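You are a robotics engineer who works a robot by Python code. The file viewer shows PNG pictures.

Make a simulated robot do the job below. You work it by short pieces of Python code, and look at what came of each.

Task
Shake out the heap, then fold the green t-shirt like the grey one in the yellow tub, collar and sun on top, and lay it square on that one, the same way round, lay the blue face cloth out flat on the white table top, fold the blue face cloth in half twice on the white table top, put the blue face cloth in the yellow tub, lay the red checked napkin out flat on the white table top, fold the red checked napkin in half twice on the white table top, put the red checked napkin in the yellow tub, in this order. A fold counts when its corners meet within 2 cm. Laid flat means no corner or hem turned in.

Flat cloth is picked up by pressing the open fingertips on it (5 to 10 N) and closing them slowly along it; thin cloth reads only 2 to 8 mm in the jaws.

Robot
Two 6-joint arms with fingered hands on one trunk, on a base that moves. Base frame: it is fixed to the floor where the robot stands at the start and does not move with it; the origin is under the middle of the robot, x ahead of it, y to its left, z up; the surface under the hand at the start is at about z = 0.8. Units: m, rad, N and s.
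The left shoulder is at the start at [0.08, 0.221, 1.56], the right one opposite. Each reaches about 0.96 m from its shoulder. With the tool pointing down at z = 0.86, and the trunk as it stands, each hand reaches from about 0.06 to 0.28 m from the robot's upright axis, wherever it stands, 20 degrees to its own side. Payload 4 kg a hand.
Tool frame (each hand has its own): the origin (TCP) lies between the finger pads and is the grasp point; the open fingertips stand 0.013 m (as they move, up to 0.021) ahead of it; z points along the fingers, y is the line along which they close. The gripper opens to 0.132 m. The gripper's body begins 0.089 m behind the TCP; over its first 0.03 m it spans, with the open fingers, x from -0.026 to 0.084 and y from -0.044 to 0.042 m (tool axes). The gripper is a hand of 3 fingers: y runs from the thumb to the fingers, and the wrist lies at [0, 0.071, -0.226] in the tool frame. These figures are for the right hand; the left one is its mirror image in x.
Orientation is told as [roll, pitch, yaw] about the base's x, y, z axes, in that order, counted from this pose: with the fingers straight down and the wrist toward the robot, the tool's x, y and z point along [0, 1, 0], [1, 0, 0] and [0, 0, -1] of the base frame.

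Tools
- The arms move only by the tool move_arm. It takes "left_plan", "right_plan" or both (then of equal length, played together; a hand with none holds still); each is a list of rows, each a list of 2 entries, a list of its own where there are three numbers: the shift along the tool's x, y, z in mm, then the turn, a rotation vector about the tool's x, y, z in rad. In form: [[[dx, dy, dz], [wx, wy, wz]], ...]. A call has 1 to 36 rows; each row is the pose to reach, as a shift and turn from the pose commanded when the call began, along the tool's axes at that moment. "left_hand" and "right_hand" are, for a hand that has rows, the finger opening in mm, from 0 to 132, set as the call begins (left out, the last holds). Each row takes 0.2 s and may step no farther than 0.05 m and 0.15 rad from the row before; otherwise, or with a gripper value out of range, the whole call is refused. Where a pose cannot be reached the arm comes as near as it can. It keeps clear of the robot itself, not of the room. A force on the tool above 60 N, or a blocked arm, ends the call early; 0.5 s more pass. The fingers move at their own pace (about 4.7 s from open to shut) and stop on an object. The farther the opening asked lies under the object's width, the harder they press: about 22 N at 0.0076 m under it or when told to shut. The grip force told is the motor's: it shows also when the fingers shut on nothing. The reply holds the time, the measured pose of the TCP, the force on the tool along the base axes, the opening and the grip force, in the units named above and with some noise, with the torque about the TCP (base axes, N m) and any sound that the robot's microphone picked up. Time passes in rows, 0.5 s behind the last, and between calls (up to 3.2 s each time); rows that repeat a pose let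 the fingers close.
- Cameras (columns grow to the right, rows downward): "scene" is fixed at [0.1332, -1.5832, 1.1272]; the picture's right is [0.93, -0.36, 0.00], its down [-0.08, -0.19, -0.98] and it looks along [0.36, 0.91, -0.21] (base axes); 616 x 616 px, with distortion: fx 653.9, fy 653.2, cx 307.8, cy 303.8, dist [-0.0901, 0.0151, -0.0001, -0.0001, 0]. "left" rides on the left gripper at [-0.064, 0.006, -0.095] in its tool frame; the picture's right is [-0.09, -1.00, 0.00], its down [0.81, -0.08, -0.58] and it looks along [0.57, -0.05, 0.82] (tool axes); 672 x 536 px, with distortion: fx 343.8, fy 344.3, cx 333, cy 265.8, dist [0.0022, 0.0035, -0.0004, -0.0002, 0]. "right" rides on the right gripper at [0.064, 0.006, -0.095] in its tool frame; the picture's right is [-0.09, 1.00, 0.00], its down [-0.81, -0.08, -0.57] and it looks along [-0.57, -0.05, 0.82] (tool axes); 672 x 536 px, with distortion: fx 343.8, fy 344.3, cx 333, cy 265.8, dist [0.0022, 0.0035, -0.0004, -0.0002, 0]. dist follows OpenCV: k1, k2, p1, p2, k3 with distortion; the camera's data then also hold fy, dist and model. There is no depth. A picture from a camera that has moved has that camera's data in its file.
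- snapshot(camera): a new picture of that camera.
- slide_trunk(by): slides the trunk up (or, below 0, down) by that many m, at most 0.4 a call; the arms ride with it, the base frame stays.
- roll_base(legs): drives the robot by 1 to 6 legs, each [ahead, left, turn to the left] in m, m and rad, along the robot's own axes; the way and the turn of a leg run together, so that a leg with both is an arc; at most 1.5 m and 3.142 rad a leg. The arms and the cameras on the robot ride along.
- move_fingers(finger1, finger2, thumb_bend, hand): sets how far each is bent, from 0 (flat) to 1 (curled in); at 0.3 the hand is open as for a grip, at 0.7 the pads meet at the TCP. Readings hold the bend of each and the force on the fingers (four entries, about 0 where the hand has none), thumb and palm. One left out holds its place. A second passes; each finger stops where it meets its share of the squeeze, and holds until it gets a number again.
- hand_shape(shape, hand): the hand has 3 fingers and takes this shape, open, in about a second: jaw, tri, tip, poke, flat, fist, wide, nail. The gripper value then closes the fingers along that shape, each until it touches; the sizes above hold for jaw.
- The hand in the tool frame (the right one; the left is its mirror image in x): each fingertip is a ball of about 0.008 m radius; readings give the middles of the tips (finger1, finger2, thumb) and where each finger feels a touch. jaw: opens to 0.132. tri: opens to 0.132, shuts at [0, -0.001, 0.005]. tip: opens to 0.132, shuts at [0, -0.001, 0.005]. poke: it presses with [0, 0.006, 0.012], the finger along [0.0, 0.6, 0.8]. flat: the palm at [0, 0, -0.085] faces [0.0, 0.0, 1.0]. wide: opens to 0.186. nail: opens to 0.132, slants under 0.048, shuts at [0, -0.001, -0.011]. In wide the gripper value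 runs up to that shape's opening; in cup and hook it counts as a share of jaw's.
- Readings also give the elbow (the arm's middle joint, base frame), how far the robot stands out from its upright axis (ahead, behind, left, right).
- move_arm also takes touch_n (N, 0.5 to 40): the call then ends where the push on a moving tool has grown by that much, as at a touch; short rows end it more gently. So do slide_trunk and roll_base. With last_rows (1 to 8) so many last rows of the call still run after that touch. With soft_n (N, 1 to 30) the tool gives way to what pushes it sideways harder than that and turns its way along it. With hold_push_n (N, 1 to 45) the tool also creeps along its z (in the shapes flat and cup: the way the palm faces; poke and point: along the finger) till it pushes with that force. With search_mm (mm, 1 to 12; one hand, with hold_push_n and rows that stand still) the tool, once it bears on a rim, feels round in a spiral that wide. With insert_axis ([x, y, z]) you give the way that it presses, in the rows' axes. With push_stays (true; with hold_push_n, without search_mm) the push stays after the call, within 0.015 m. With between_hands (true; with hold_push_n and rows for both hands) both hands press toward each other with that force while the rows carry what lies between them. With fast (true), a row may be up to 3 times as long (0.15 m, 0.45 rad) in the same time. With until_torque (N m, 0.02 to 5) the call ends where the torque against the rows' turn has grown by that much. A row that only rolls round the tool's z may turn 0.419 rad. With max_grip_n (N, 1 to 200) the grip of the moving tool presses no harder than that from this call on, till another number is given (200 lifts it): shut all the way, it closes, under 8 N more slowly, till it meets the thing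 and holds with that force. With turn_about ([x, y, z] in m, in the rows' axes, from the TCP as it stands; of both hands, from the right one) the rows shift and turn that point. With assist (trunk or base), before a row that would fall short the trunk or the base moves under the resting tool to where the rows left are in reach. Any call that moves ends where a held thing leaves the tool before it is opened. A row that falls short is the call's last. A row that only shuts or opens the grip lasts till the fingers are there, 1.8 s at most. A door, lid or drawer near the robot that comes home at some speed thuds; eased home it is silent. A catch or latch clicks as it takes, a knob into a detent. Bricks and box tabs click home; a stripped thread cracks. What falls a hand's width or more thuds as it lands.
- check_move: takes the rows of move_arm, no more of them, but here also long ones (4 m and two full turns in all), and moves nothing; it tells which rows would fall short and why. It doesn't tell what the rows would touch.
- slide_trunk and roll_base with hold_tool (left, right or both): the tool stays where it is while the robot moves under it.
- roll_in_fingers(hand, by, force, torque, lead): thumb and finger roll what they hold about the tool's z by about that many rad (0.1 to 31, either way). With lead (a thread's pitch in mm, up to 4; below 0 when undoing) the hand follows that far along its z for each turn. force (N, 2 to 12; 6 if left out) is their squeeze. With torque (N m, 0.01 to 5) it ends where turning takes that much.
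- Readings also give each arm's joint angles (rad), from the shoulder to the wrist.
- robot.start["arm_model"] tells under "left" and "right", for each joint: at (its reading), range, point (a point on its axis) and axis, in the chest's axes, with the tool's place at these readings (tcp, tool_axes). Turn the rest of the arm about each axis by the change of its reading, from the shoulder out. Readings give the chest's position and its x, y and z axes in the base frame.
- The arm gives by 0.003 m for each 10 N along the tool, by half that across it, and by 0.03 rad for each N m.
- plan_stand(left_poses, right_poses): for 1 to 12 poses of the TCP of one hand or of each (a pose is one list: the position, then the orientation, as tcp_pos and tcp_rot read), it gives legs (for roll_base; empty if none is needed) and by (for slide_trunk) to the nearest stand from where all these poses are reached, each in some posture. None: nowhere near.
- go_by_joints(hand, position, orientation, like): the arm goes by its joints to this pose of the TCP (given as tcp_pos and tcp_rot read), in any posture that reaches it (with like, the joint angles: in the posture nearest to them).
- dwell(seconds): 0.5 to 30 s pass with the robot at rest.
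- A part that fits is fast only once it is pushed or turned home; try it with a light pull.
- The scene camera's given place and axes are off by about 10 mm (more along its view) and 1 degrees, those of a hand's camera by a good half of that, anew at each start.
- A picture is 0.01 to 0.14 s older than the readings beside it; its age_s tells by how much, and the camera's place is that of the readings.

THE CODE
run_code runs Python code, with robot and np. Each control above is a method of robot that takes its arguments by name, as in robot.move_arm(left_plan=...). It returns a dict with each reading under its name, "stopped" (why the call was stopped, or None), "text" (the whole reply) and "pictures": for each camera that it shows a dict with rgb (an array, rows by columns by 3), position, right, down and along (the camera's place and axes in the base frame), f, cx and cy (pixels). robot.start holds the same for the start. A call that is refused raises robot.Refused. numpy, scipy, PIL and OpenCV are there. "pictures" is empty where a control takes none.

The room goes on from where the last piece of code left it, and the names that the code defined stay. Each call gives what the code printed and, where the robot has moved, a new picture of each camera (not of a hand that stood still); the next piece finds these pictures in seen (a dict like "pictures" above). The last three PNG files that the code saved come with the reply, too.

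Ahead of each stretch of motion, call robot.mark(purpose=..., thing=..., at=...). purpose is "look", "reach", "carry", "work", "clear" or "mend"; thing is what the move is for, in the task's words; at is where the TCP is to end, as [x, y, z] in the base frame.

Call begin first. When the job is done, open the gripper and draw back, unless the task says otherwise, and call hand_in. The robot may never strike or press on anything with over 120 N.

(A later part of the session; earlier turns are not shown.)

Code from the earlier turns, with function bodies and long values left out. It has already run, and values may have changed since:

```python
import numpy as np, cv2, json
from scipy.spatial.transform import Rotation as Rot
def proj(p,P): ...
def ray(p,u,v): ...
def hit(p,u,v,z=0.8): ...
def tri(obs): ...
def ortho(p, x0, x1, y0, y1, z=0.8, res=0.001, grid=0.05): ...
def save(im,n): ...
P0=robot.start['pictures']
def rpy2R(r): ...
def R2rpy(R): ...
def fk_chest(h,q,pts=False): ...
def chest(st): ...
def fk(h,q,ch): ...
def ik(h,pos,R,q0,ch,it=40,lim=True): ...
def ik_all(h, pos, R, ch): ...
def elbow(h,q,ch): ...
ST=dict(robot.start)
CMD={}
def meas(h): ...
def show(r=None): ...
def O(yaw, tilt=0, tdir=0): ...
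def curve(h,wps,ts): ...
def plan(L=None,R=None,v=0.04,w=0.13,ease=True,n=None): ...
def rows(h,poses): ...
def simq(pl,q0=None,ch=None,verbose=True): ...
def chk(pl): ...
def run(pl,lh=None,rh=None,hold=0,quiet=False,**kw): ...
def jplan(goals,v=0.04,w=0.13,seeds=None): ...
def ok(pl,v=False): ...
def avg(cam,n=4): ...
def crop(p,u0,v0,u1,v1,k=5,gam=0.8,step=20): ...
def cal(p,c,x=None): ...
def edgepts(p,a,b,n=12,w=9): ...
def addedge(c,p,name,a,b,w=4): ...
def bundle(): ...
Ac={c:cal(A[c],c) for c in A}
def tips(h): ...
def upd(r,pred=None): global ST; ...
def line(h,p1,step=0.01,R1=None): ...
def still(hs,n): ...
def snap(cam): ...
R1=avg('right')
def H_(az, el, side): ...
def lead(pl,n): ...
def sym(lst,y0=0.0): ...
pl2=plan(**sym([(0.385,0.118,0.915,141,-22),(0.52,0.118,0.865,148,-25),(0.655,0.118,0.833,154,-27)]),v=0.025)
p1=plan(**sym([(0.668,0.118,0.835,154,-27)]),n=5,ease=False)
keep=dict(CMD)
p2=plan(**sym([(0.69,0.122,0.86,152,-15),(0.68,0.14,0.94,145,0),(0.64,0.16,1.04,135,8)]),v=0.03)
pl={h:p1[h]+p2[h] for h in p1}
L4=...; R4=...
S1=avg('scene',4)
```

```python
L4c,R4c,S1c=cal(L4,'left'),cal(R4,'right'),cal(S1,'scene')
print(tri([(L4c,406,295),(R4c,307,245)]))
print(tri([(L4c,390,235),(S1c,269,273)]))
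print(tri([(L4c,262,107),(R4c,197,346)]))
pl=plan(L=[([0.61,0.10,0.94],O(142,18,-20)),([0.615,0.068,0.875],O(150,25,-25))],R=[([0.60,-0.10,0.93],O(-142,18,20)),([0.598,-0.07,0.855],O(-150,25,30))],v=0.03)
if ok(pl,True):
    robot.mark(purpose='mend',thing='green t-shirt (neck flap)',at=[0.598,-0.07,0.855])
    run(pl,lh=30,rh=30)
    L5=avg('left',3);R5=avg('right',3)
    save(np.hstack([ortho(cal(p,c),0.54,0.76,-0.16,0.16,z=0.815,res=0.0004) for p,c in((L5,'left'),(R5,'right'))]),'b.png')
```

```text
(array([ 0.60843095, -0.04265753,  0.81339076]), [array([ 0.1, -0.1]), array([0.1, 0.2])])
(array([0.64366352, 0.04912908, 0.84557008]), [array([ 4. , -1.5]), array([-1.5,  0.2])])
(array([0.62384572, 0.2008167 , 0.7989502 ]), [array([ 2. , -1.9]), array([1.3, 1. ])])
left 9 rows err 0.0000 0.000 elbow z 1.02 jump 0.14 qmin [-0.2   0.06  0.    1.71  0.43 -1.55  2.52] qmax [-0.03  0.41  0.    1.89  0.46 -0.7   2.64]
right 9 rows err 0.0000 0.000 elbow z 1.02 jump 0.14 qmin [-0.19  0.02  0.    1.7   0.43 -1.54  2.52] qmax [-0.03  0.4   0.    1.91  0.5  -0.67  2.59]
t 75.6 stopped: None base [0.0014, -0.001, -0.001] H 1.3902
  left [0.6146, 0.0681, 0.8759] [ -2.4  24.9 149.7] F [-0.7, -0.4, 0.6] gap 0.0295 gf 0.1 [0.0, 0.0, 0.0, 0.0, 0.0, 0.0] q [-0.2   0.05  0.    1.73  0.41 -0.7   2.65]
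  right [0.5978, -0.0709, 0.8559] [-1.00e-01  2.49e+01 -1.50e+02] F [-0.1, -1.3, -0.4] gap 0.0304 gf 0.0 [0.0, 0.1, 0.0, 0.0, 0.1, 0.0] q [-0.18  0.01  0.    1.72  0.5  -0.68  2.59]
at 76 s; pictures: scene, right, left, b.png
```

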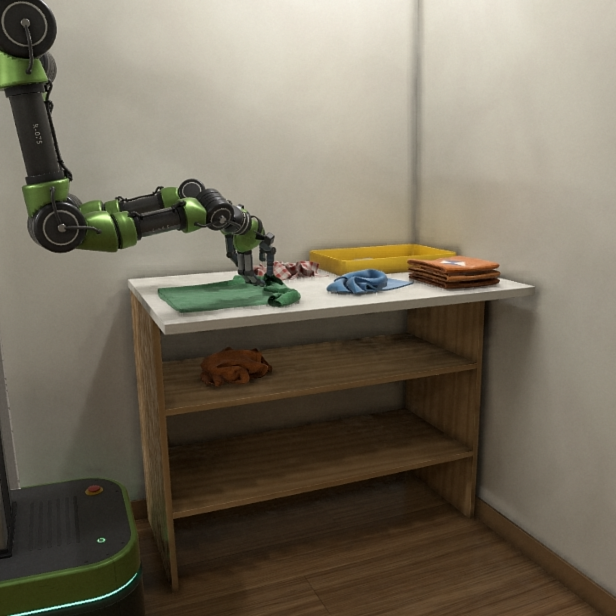

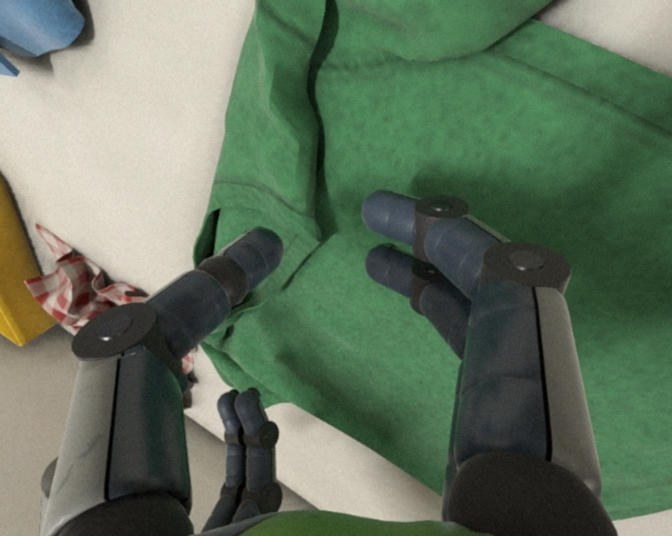

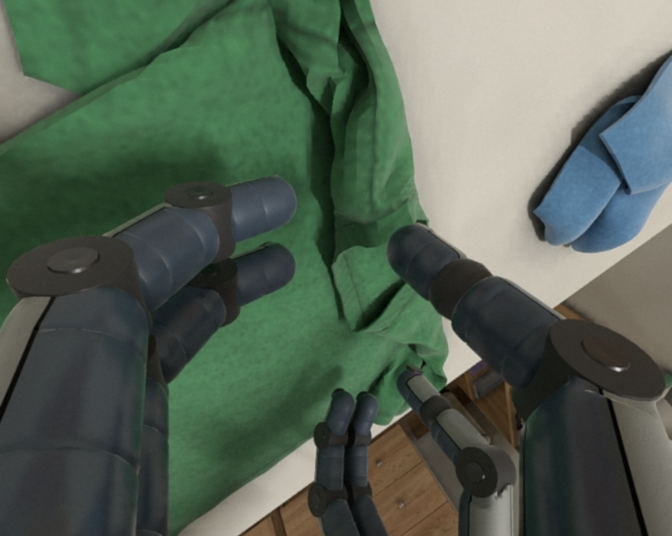

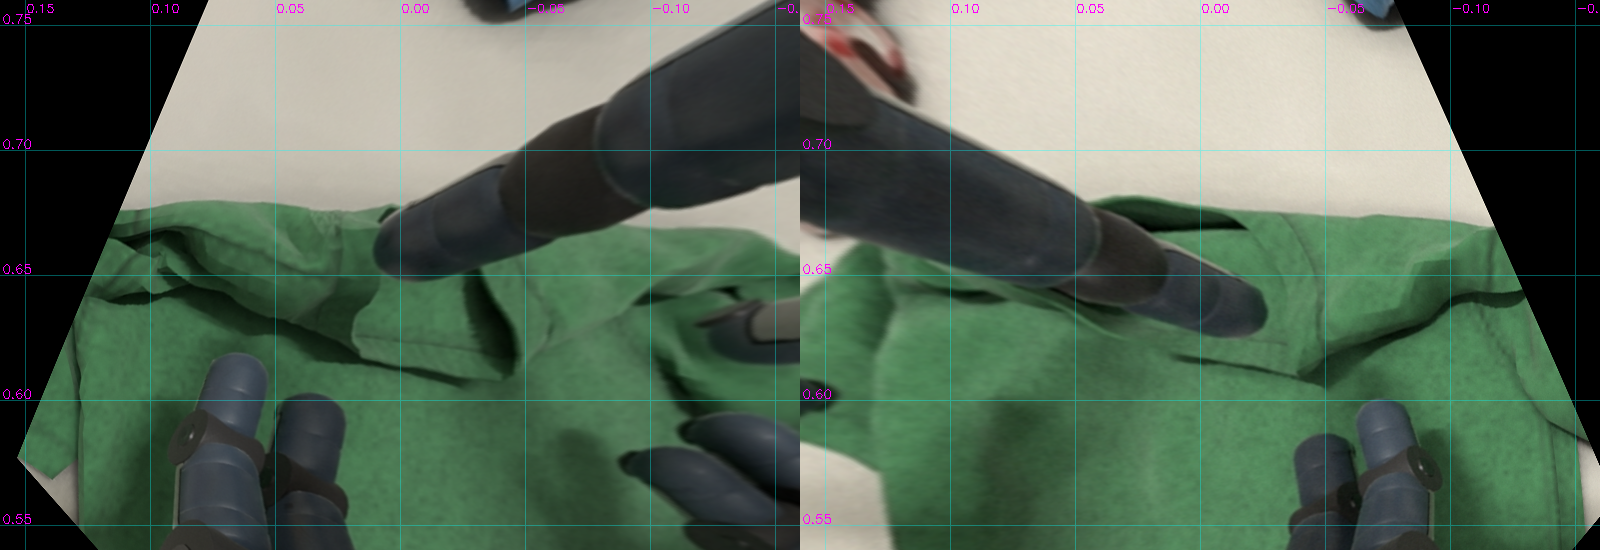

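```python
pl=plan(L=[([0.628,0.069,0.84],None),([0.638,0.065,0.832],None),([0.654,0.058,0.832],None)],R=[([0.612,-0.078,0.835],None),([0.624,-0.073,0.828],None),([0.643,-0.063,0.828],None)],v=0.01)
robot.mark(purpose='mend',thing='green t-shirt (neck flap)',at=[0.643,-0.063,0.828])
run(pl)
save(np.hstack([snap('left')['rgb'],snap('right')['rgb']]),'a.png')
run(still(['left','right'],6),lh=0,rh=0)
```

```text
t 78.2 stopped: None base [0.0014, -0.001, -0.001] H 1.3902
  left [0.6546, 0.0579, 0.8317] [ -2.4  24.9 149.7] F [-0.3, -0.7, 0.0] gap 0.0295 gf 0.2 [0.0, 0.0, 0.0, 0.0, 0.0, 0.0] q [-0.21  0.16  0.    1.47  0.5  -0.56  2.54]
  right [0.6433, -0.063, 0.8276] [-1.00e-01  2.49e+01 -1.50e+02] F [-0.9, -0.7, -0.7] gap 0.0304 gf 0.1 [0.0, 0.1, 0.1, 0.1, 0.0, 0.1] q [-0.18  0.13  0.    1.49  0.58 -0.59  2.5 ]
t 81.6 stopped: None base [0.0014, -0.001, -0.001] H 1.3902
  left [0.6546, 0.0581, 0.8315] [ -2.4  24.9 149.7] F [-0.5, -0.7, 0.2] gap 0.0 gf 22.3 [0.1, 0.0, 0.0, 0.0, 0.0, 0.1] q [-0.21  0.16  0.    1.47  0.5  -0.56  2.54]
  right [0.6434, -0.063, 0.8276] [-1.00e-01  2.49e+01 -1.50e+02] F [-0.8, -0.6, -0.8] gap 0.0 gf 21.8 [0.0, 0.0, 0.0, 0.0, 0.0, 0.0] q [-0.18  0.13  0.    1.49  0.58 -0.59  2.5 ]
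at 82 s; pictures: scene, right, left, a.png
```

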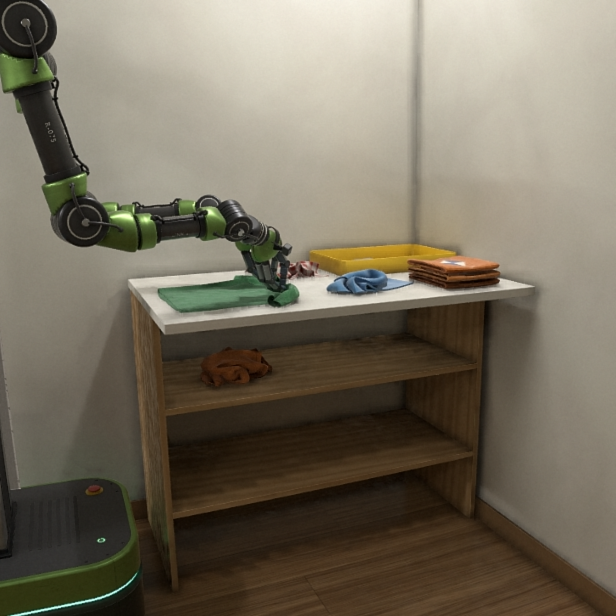

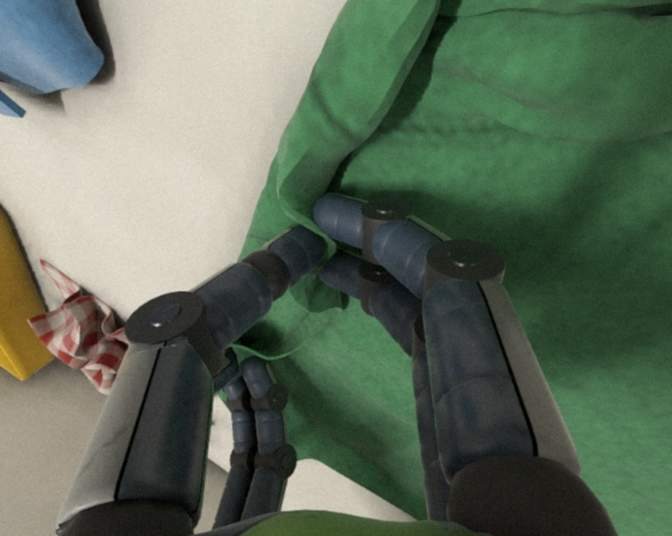

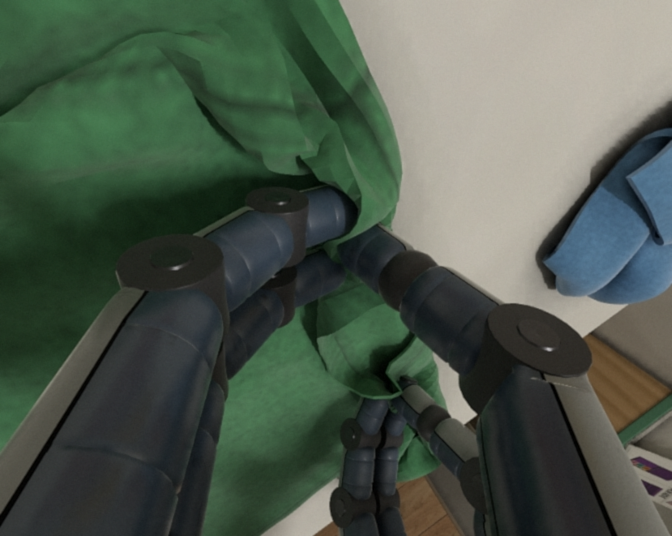

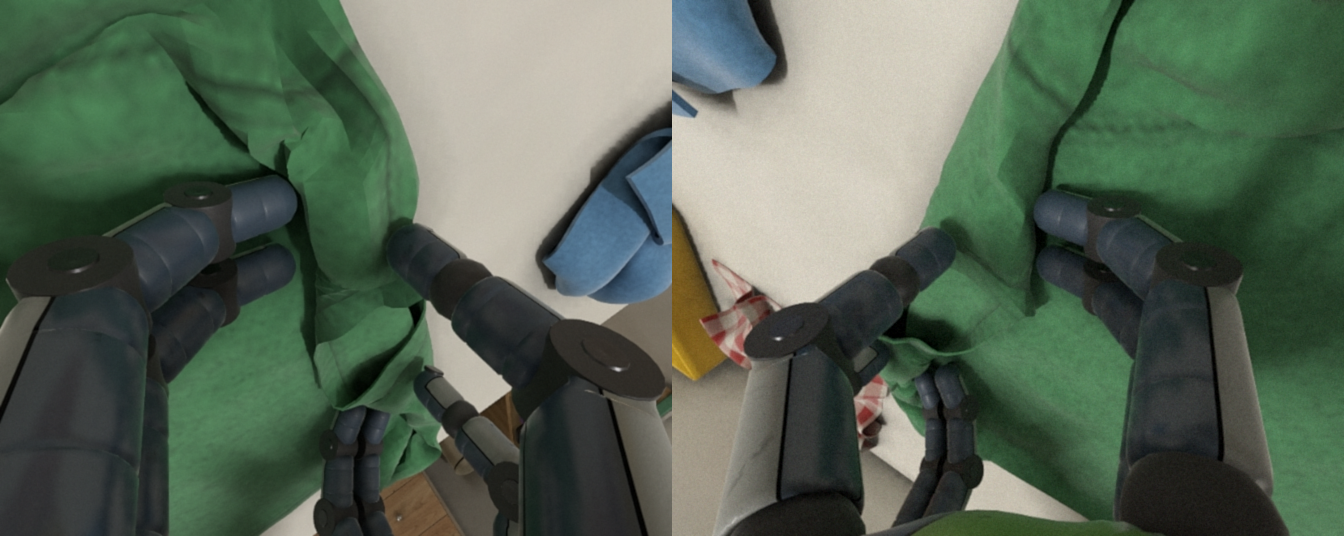

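```python
pl=plan(L=[([0.68,0.061,0.852],O(151,18,-25)),([0.712,0.066,0.845],O(153,8,-25)),([0.735,0.069,0.824],O(155,3,-25))],R=[([0.675,-0.066,0.852],O(-151,18,30)),([0.712,-0.072,0.845],O(-153,8,30)),([0.735,-0.075,0.824],O(-155,3,30))],v=0.012,w=0.06)
if ok(pl,True):
    robot.mark(purpose='mend',thing='green t-shirt (neck flap)',at=[0.735,-0.075,0.824])
    run(pl)
    S1=avg('scene',2);save(crop(S1,140,220,350,330,6,0.6),'a.png')
```

```text
left 11 rows err 0.0001 0.000 elbow z 1.03 jump 0.11 qmin [-0.2   0.18  0.    0.83  0.24 -0.82  2.56] qmax [-0.2   0.65  0.    1.45  0.49 -0.58  2.79]
right 11 rows err 0.0001 0.000 elbow z 1.03 jump 0.11 qmin [-0.19  0.16  0.    0.83  0.25 -0.83  2.52] qmax [-0.18  0.65  0.    1.47  0.56 -0.61  2.78]
t 84.5 stopped: None base [0.0014, -0.001, -0.001] H 1.3902
  left [0.7347, 0.0683, 0.824] [  0.2   2.9 154.6] F [-0.7, -1.9, 1.3] gap 0.0 gf 22.1 [0.0, 0.1, 0.0, 0.1, 0.1, 0.1] q [-0.2   0.63  0.    0.88  0.24 -0.78  2.79]
  right [0.735, -0.0746, 0.8243] [  -0.3    3.  -155.1] F [-0.5, 1.1, 0.3] gap 0.0 gf 21.9 [0.0, 0.0, 0.1, 0.0, 0.0, 0.0] q [-0.19  0.62  0.    0.89  0.24 -0.79  2.79]
at 85 s; pictures: scene, right, left, a.png
```

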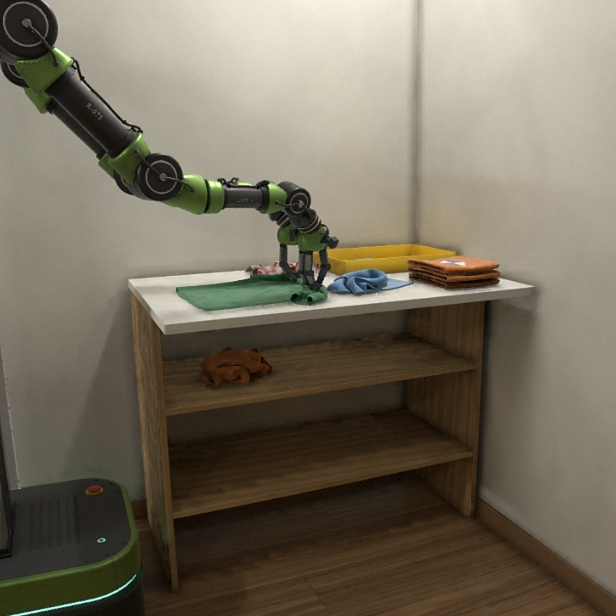

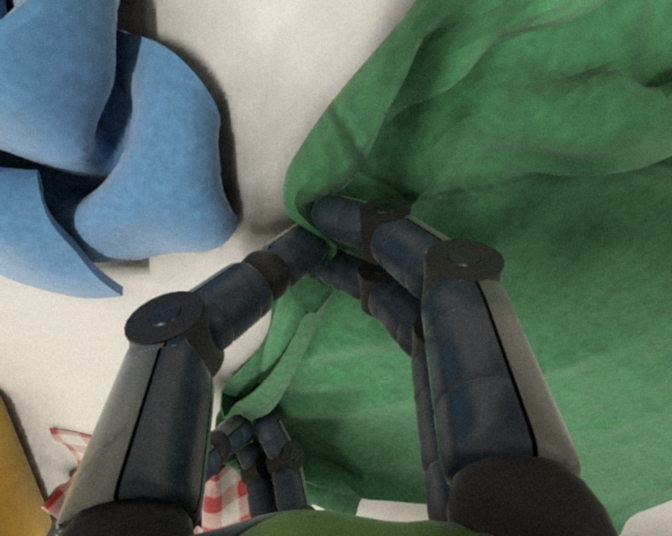

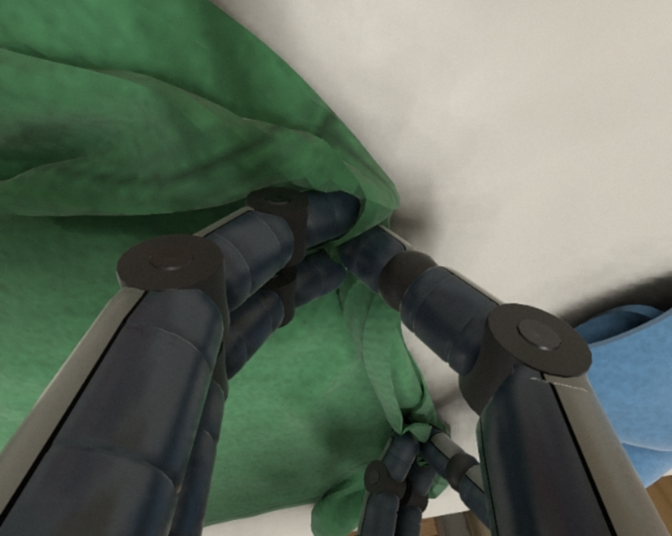

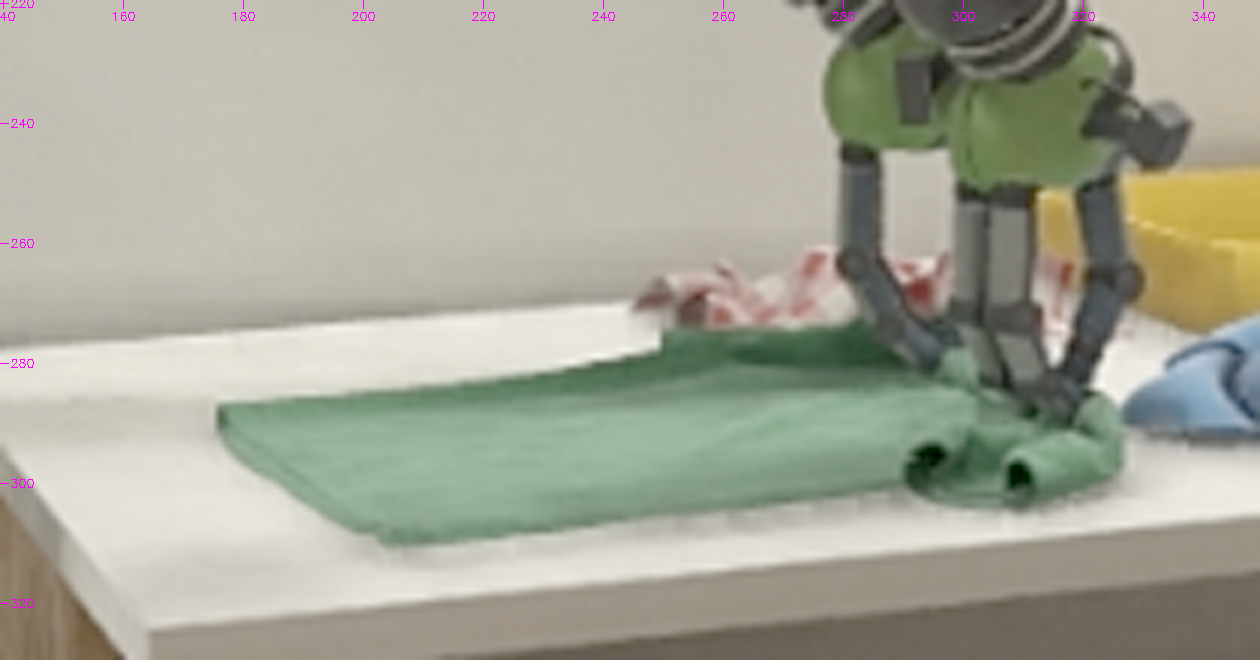

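```python
robot.mark(purpose='clear',thing='green t-shirt',at=[0.70,-0.14,1.04])
p1=plan(L=[([0.748,0.066,0.83],O(155,14,-25))],R=[([0.748,-0.072,0.83],O(-155,14,30))],n=5,ease=False)
keep=dict(CMD)
for h in CMD: CMD[h]=p1[h][-1]
p2=plan(L=[([0.785,0.064,0.84],O(153,20,-20)),([0.795,0.07,0.885],O(150,20,-15)),([0.70,0.15,1.04],O(140,5,0))],R=[([0.78,-0.072,0.848],O(-153,20,20)),([0.79,-0.078,0.895],O(-150,20,15)),([0.70,-0.15,1.04],O(-140,5,0))],v=0.025)
CMD.update(keep)
pl={h:p1[h]+p2[h] for h in p1}
if ok(pl,True):
    run({h:p[:10] for h,p in pl.items()},lh=34,rh=34) if False else run(pl,lh=34,rh=34)
    L4=avg('left',3);R4=avg('right',3)
    save(np.hstack([ortho(cal(p,c),0.36,0.86,-0.26,0.28,z=0.805,res=0.0007) for p,c in((L4,'left'),(R4,'right'))]),'b.png')
    S1=avg('scene',2);save(crop(S1,160,240,370,330,6,0.6),'a.png')
```

```text
left 19 rows err 0.0001 0.000 elbow z 1.09 jump 0.11 qmin [-0.19  0.55  0.    0.84  0.26 -1.49  2.48] qmax [-0.05  0.65  0.    1.56  0.51 -0.5   2.77]
right 19 rows err 0.0001 0.000 elbow z 1.09 jump 0.11 qmin [-0.18  0.55  0.    0.87  0.27 -1.49  2.51] qmax [-0.05  0.64  0.    1.56  0.48 -0.55  2.76]
t 88.9 stopped: None base [0.0014, -0.001, -0.001] H 1.3902
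  left [0.6997, 0.15, 1.0398] [ -3.2   4.2 140.1] F [-0.2, -1.1, 0.4] gap 0.0346 gf 0.0 [0.1, 0.0, 0.0, 0.1, 0.1, 0.0] q [-0.04  0.58  0.    1.59  0.4  -1.5   2.58]
  right [0.6998, -0.1499, 1.0398] [   3.4    3.9 -140.1] F [-0.1, 0.0, 0.2] gap 0.0338 gf 0.0 [0.0, 0.0, 0.0, 0.0, 0.0, 0.1] q [-0.05  0.58  0.    1.59  0.39 -1.5   2.58]
at 89 s; pictures: scene, right, left, b.png, a.png
```

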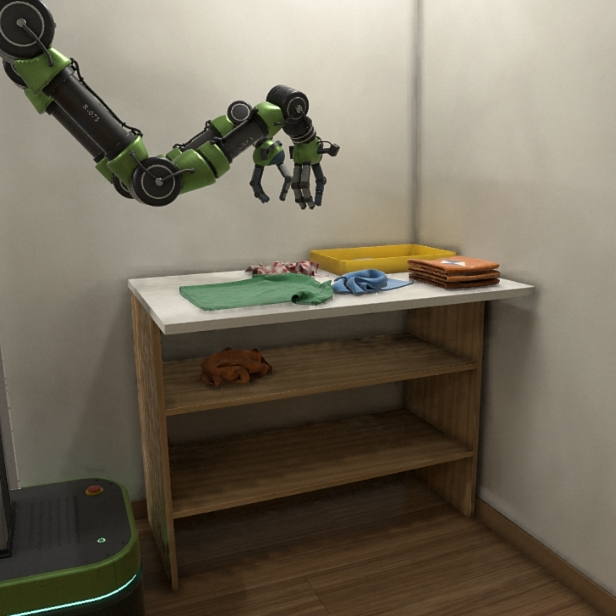

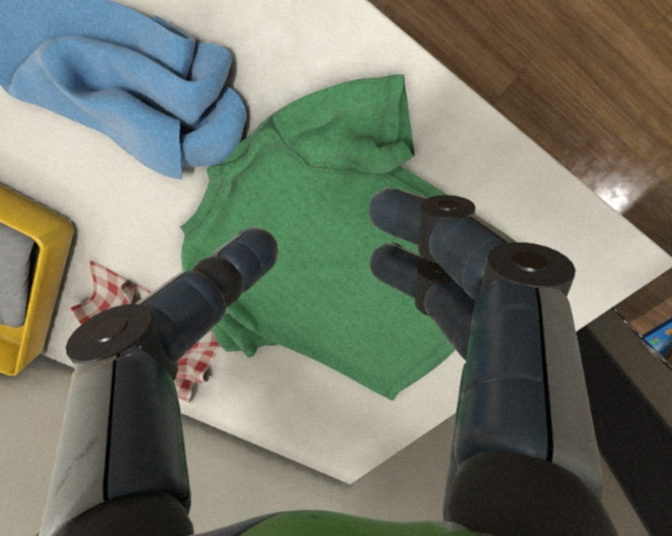

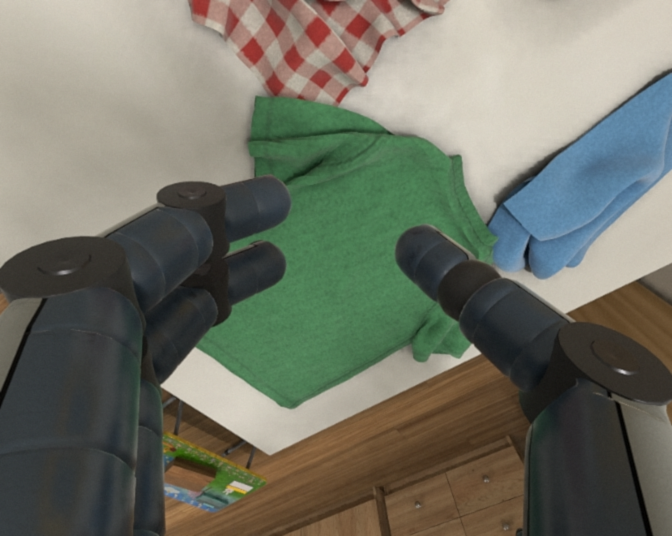

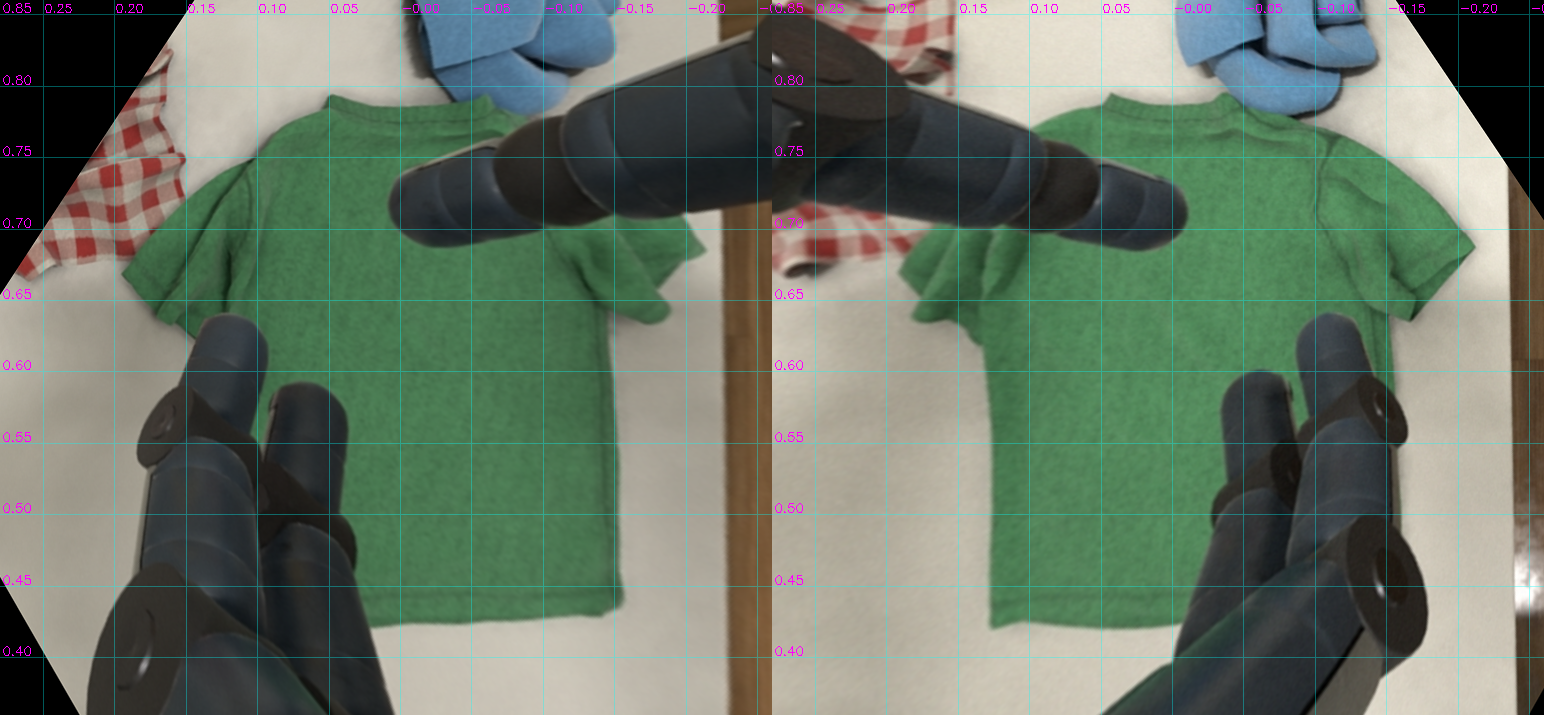

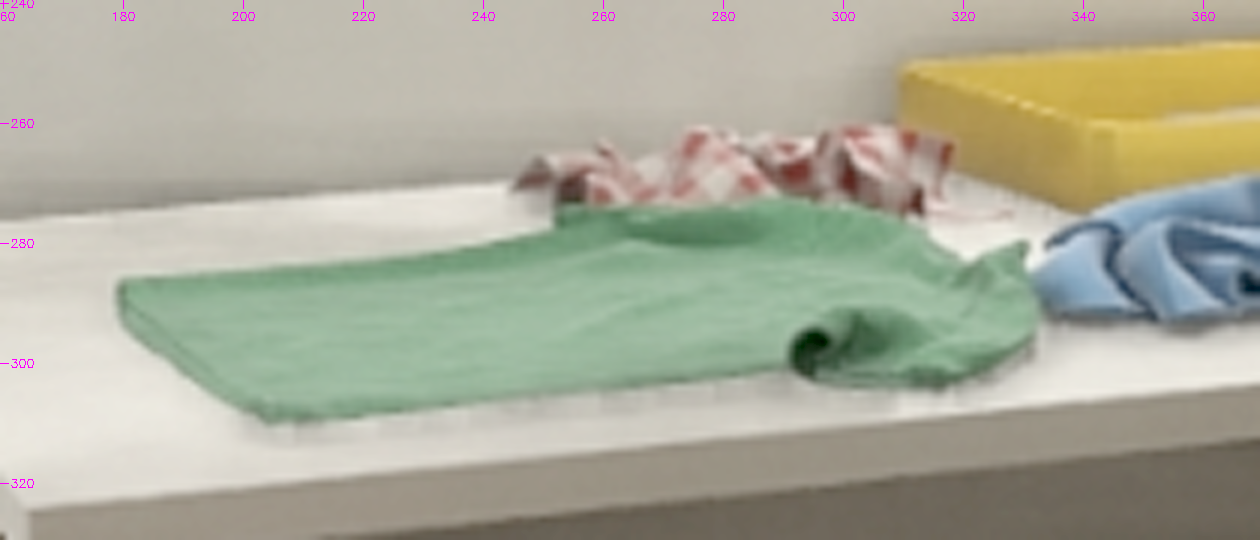

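```python
save(crop(R1,160,55,330,275,5,0.7),'a.png')
L4c,R4c=cal(L4,'left'),cal(R4,'right')
print('hem L',hit(R4c,393,400,0.803),'hem R',hit(L4c,292,408,0.803),hit(L4c,280,405,0.803))
print('neckL',tri([(L4c,460,155),(R4c,181,228)]),'neckR',tri([(L4c,497,238),(R4c,208,168)]))
print('cuffR',tri([(R4c,403,74),(L4c,459,358)]),'cuffL',tri([(L4c,255,96),(R4c,224,351)]))
for uv in[(262,360),(327,400),(240,338)]: print(hit(Ac['left'],*uv,z=0))
r=robot.plan_stand(left_poses=[[1.0,0.3,0.85,0,0,3.1]],right_poses=[[1.1,0.3,0.85,0,0,0.0]]);print({k:v for k,v in r.items() if k!='pictures'})
```

```text
hem L [0.41779069 0.12780916 0.803     ] hem R [ 0.43710727 -0.15683589  0.803     ] [ 0.4278372  -0.13991588  0.803     ]
neckL (array([0.79421575, 0.04695647, 0.80095391]), [array([-0.4,  0.3]), array([-0.3, -0.1])]) neckR (array([ 0.79039988, -0.04644833,  0.82210795]), [array([ 0.8, -0.3]), array([0.9, 0.5])])
cuffR (array([ 0.68622748, -0.21214693,  0.80617406]), [array([1.3, 1.2]), array([ 0.9, -0.5])]) cuffL (array([0.66949707, 0.19518811, 0.80373369]), [array([ 1.5, -1.2]), array([1. , 0.7])])
[-0.6028181  -0.62165769  0.        ]
[-0.56074891 -1.10738066  0.        ]
[-0.56910082 -0.43680637  0.        ]
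{'stopped': None, 'text': 'legs: [[0.975, -0.375, 0.0], [0.0, 0.0, 1.571]]\nby: -0.2', 'legs': [[0.975, -0.375, 0.0], [0.0, 0.0, 1.571]], 'by': -0.2}
at 89 s; pictures: scene, a.png
```

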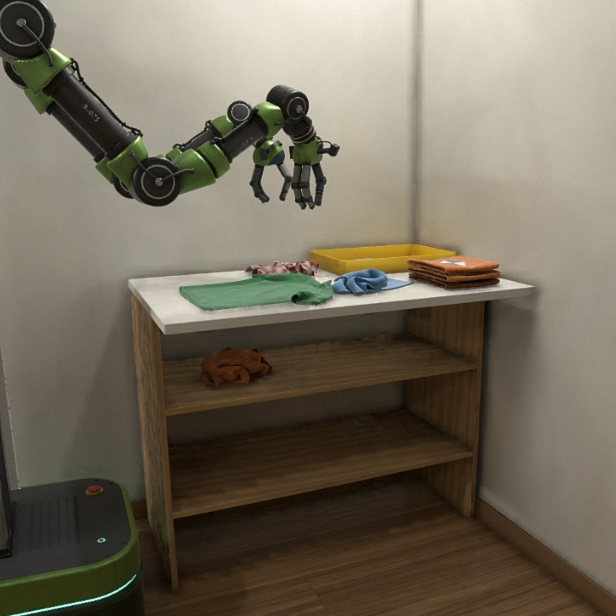

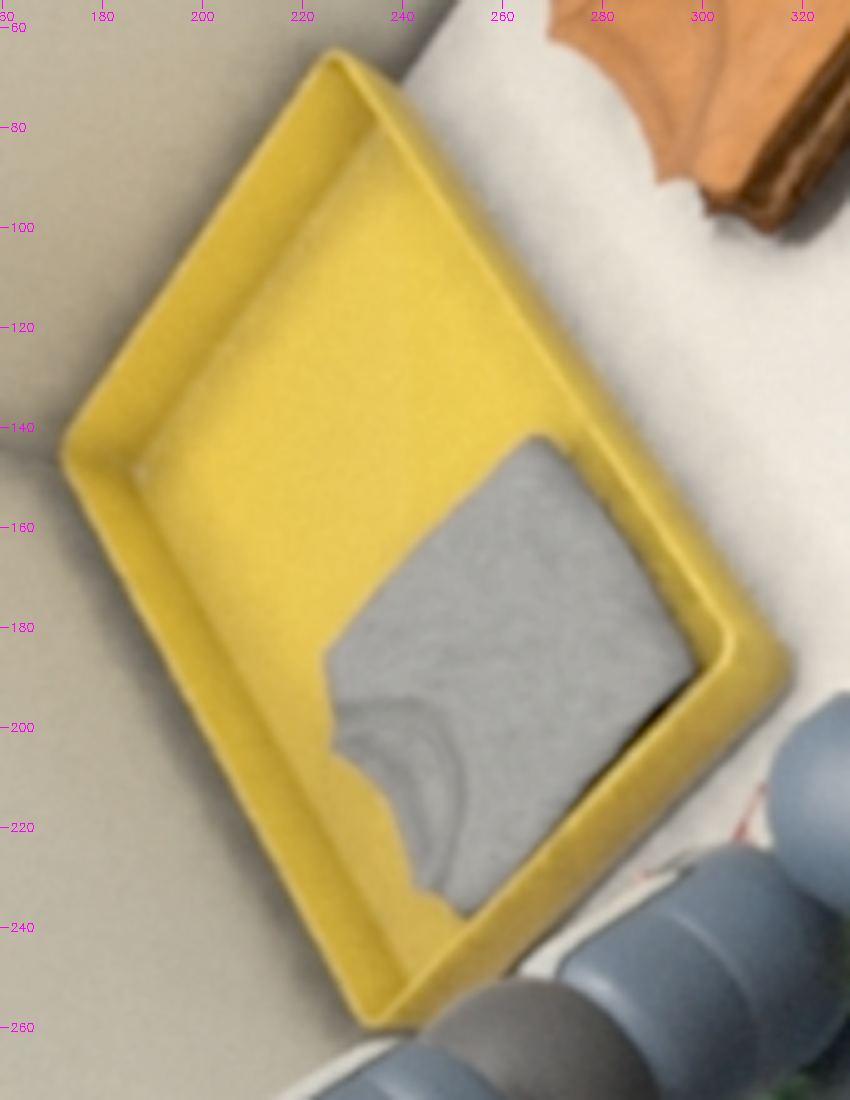

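```python
R1c=cal(R1,'right');L0c=cal(P0['left'],'left')
for nm,a,b in [('neck far',(225.5,204.5),(192,180)),('neck near',(243,232.5),(249,198)),('sh far',(224.5,186),(163,153)),('fold near',(299,189),(262,4)),('rim NB',(234,260),(267,252))]:
    print(nm,tri([(R1c,*a),(L0c,*b)]))
for uv in[(267,141),(299,189),(224.5,186),(253,238)]: print(uv,hit(R1c,*uv,0.82).round(3))
for uv in[(227,64),(171.5,146),(234,260),(306,183)]: print('rim',uv,hit(R1c,*uv,0.853).round(3))
```

```text
neck far (array([1.05266827, 0.35183971, 0.8083638 ]), [array([ 1.1, -0.2]), array([-1.3,  1.6])])
neck near (array([0.95704186, 0.34699875, 0.8082354 ]), [array([ 0.9, -0. ]), array([-1.3,  1.2])])
sh far (array([1.08455804, 0.32065988, 0.81935419]), [array([ 0.5, -0.1]), array([-0.7,  0.8])])
fold near (array([0.9270663 , 0.15597644, 0.81475815]), [array([-0.,  0.]), array([-0.,  0.])])
rim NB (array([0.89405538, 0.37610662, 0.85267294]), [array([ 0.3, -0.2]), array([-0.3,  0.7])])
(267, 141) [1.075 0.157 0.82 ]
(299, 189) [0.924 0.154 0.82 ]
(224.5, 186) [1.085 0.322 0.82 ]
(253, 238) [0.92  0.323 0.82 ]
rim (227, 64) [1.282 0.123 0.853]
rim (171.5, 146) [1.277 0.385 0.853]
rim (234, 260) [0.894 0.377 0.853]
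rim (306, 183) [0.901 0.119 0.853]
at 89 s; pictures: none, as the robot has not moved
```

```python
def leg_to(x,y,th):
    bx,by,bh=ST['robot x, y, heading'];d=Rot.from_euler('z',-bh).apply([x-bx,y-by,0])[:2];t=np.radians(th)-bh
    if abs(t)<1e-3: return [float(d[0]),float(d[1]),0.0]
    c=1/np.tan(t/2);a=t/2*np.array([[c,1],[-1,c]])@d;return [float(a[0]),float(a[1]),float(t)]
lg=leg_to(0.555,-0.53,90);print(lg)
robot.mark(purpose='reach',thing='green t-shirt (side folds)',at=[0.705,0.17,1.04])
r=upd(robot.roll_base(legs=[lg]));show();print(r['text'].split('chest axes')[1],r['stands out'])
```

```text
[0.01974862721644388, -0.8503784958624987, 1.5717963267948964]
t 93.4 stopped: None base [0.5564, -0.5436, 1.553] H 1.3902
  left [0.4198, 0.1612, 1.0399] [  -3.3    3.6 -130.9] F [0.7, -0.3, 0.3] gap 0.0346 gf 0.1 [0.0, 0.1, 0.0, 0.0, 0.0, 0.0] q [-0.05  0.59  0.    1.59  0.39 -1.5   2.59]
  right [0.7196, 0.1562, 1.0397] [  3.3   3.9 -51.1] F [0.2, -0.3, -0.3] gap 0.0338 gf 0.1 [0.0, 0.1, 0.1, 0.0, 0.0, 0.1] q [-0.05  0.59  0.    1.59  0.39 -1.5   2.58]
: [[0.0182, 0.9998, -0.0034], [-0.9998, 0.0182, 0.0013], [0.0014, 0.0033, 1.0]]
cut short: leg 1 [0.75, 0.29, 0.29, 0.3]
at 93 s; pictures: scene, right, left
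```

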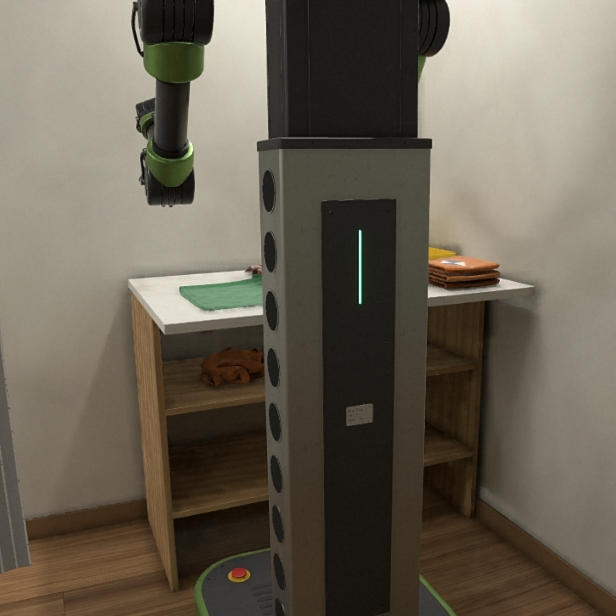

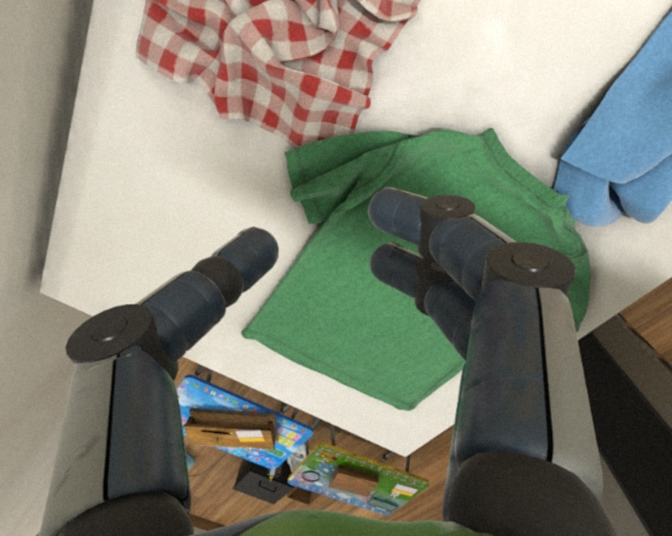

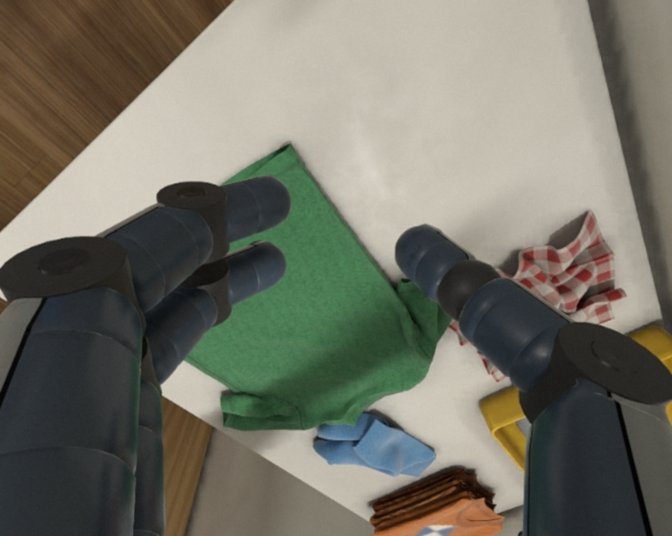

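```python
print(r['text'][-400:])
L6=avg('left',3);R6=avg('right',3);L6c,R6c=cal(L6,'left'),cal(R6,'right')
print('corner',hit(R6c,406,457),hit(R6c,41,292),'hemL',hit(R6c,243,333,0.803),hit(L6c,289,144,0.803),'neck',hit(R6c,491,128,0.803),'cuff',hit(R6c,286,152,0.804))
save(np.hstack([ortho(p,0.3,0.86,-0.26,0.28,z=0.805,res=0.0007) for p in(L6c,R6c)]),'b.png')
```

```text
, -0.0253, 0.0036]]
right_joint angles: [-0.049, 0.586, 0.0, 1.59, 0.393, -1.501, 2.585]
right_elbow: [0.771, -0.226, 1.099]
trunk travel left (down, up): [-0.643, 0.197]
robot x, y, heading: [0.5564, -0.5436, 1.553]
stands out: [0.75, 0.29, 0.29, 0.3]
chest position: [0.5575, -0.536, 1.3902]
chest axes: [[0.0182, 0.9998, -0.0034], [-0.9998, 0.0182, 0.0013], [0.0014, 0.0033, 1.0]]
cut short: leg 1
corner [ 0.32348388 -0.23949507  0.8       ] [0.31950282 0.37941672 0.8       ] hemL [0.42077959 0.12638163 0.803     ] [0.41871571 0.12776627 0.803     ] neck [0.79137112 0.04920254 0.803     ] cuff [0.66723657 0.19480267 0.804     ]
at 93 s; pictures: b.png
```

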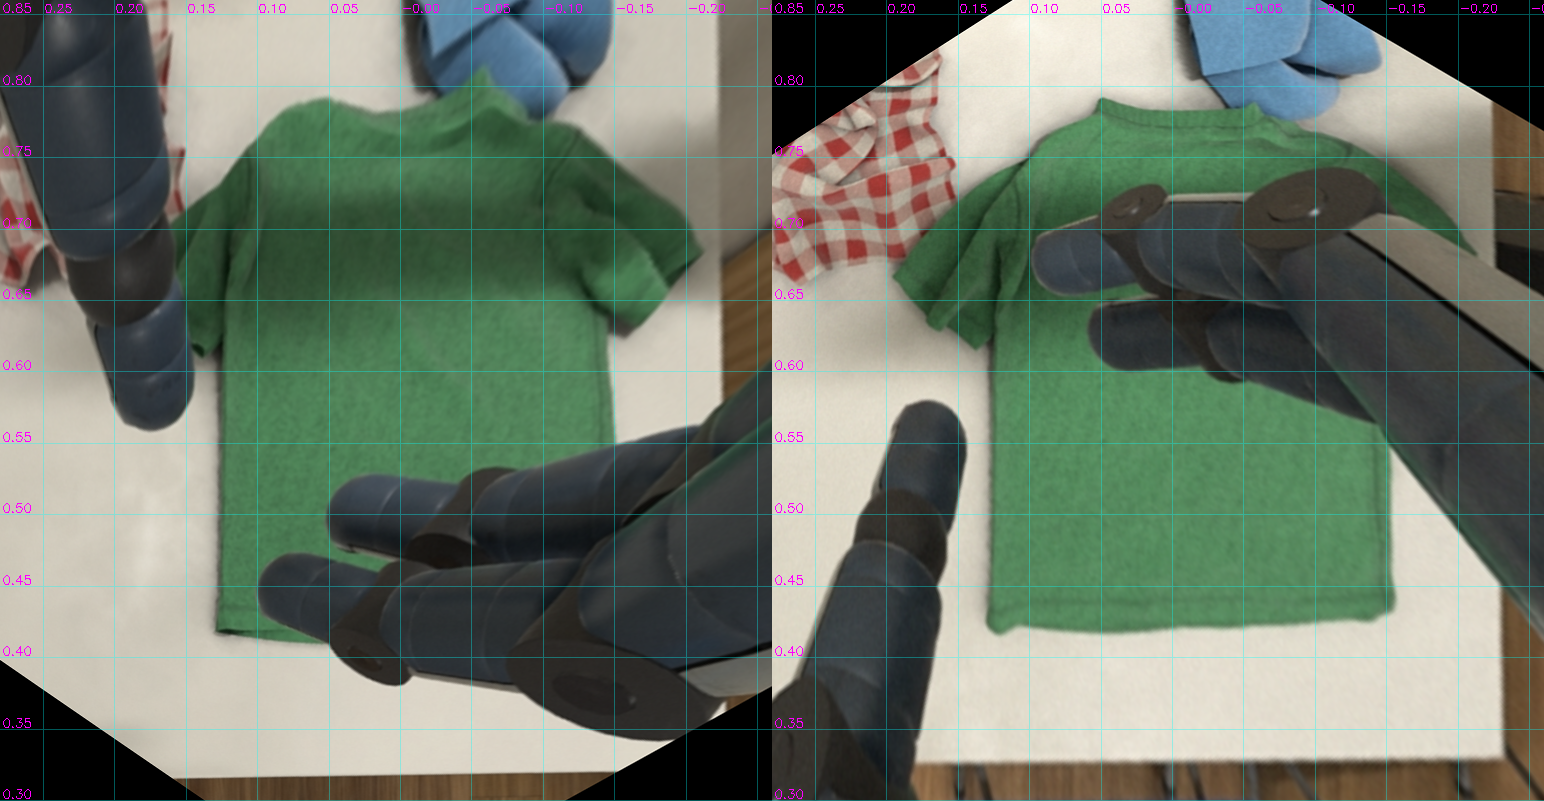

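```python
def Ob(yaw,tilt=0,tdir=0):
    hd=np.degrees(ST['robot x, y, heading'][2]);return O(yaw+hd,tilt,tdir+hd)
def view(name='b.png',box=(0.36,0.86,-0.24,0.24),z=0.805,res=0.0006,cams=('left','right'),n=2):
    global V
    V={c:cal(avg(c,n),c) for c in cams}
    ims=[np.ascontiguousarray(np.rot90(ortho2(V[c],*box,z=z,res=res),0)) for c in cams]
    save(np.hstack(ims),name)
def ortho2(p,x0,x1,y0,y1,z=0.8,res=0.001,grid=0.05):
    # picture: right = +x, up = +y (as seen from the long side)
    xs=np.arange(x0,x1,res);ys=np.arange(y1,y0,-res)
    Y,X=np.meshgrid(ys,xs,indexing='ij')
    uv=np.nan_to_num(proj(p,np.stack([X,Y,np.full_like(X,z)],-1)).astype(np.float32),nan=-10)
    im=cv2.remap(p['rgb'],uv[...,0],uv[...,1],cv2.INTER_CUBIC);im=np.ascontiguousarray((255*(im/255.)**0.8).astype(np.uint8));ov=im.copy()
    gx=np.arange(np.ceil(x0/grid)*grid,x1,grid);gy=np.arange(np.ceil(y0/grid)*grid,y1,grid)
    for x in gx: c=int(round((x-x0)/res));cv2.line(ov,(c,0),(c,im.shape[0]),(0,255,255),1)
    for y in gy: c=int(round((y1-y)/res));cv2.line(ov,(0,c),(im.shape[1],c),(0,255,255),1)
    im=cv2.addWeighted(ov,0.35,im,0.65,0)
    for x in gx: cv2.putText(im,'%.2f'%x,(int(round((x-x0)/res))+1,12),0,0.4,(255,0,255),1)
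    for y in gy: cv2.putText(im,'%.2f'%y,(2,int(round((y1-y)/res))-2),0,0.4,(255,0,255),1)
    return im
pl=plan(L=[([0.437,0.115,0.855],Ob(158))],R=[([0.651,0.157,0.865],Ob(-140))],v=0.03)
if ok(pl,True):
    robot.mark(purpose='reach',thing='green t-shirt (far hem corner and cuff)',at=[0.651,0.157,0.815])
    run(pl,lh=20,rh=26)
    view(box=(0.38,0.78,0.0,0.24),res=0.0005)
```

```text
left 8 rows err 0.0001 0.000 elbow z 1.05 jump 0.07 qmin [-0.12  0.37  0.    1.39  0.19 -1.47  2.59] qmax [-0.05  0.58  0.    1.56  0.38 -1.08  2.85]
right 8 rows err 0.0000 0.000 elbow z 1.09 jump 0.08 qmin [-0.17  0.54  0.    1.12  0.37 -1.47  2.53] qmax [-0.06  0.59  0.    1.55  0.39 -1.08  2.58]
t 95.5 stopped: None base [0.556, -0.5436, 1.551] H 1.3902
  left [0.4355, 0.1149, 0.8549] [ 1.000e-01  1.000e-01 -1.131e+02] F [0.5, 0.1, 0.6] gap 0.022 gf 0.0 [0.0, 0.0, 0.0, 0.0, 0.0, 0.1] q [-0.12  0.35  0.    1.42  0.19 -1.09  2.85]
  right [0.6497, 0.157, 0.8654] [  0.   -0.2 -51.3] F [-0.4, -0.3, 0.8] gap 0.0256 gf 0.1 [0.0, 0.0, 0.0, 0.1, 0.1, 0.1] q [-0.17  0.54  0.    1.15  0.37 -1.1   2.55]
at 96 s; pictures: scene, right, left, b.png
```

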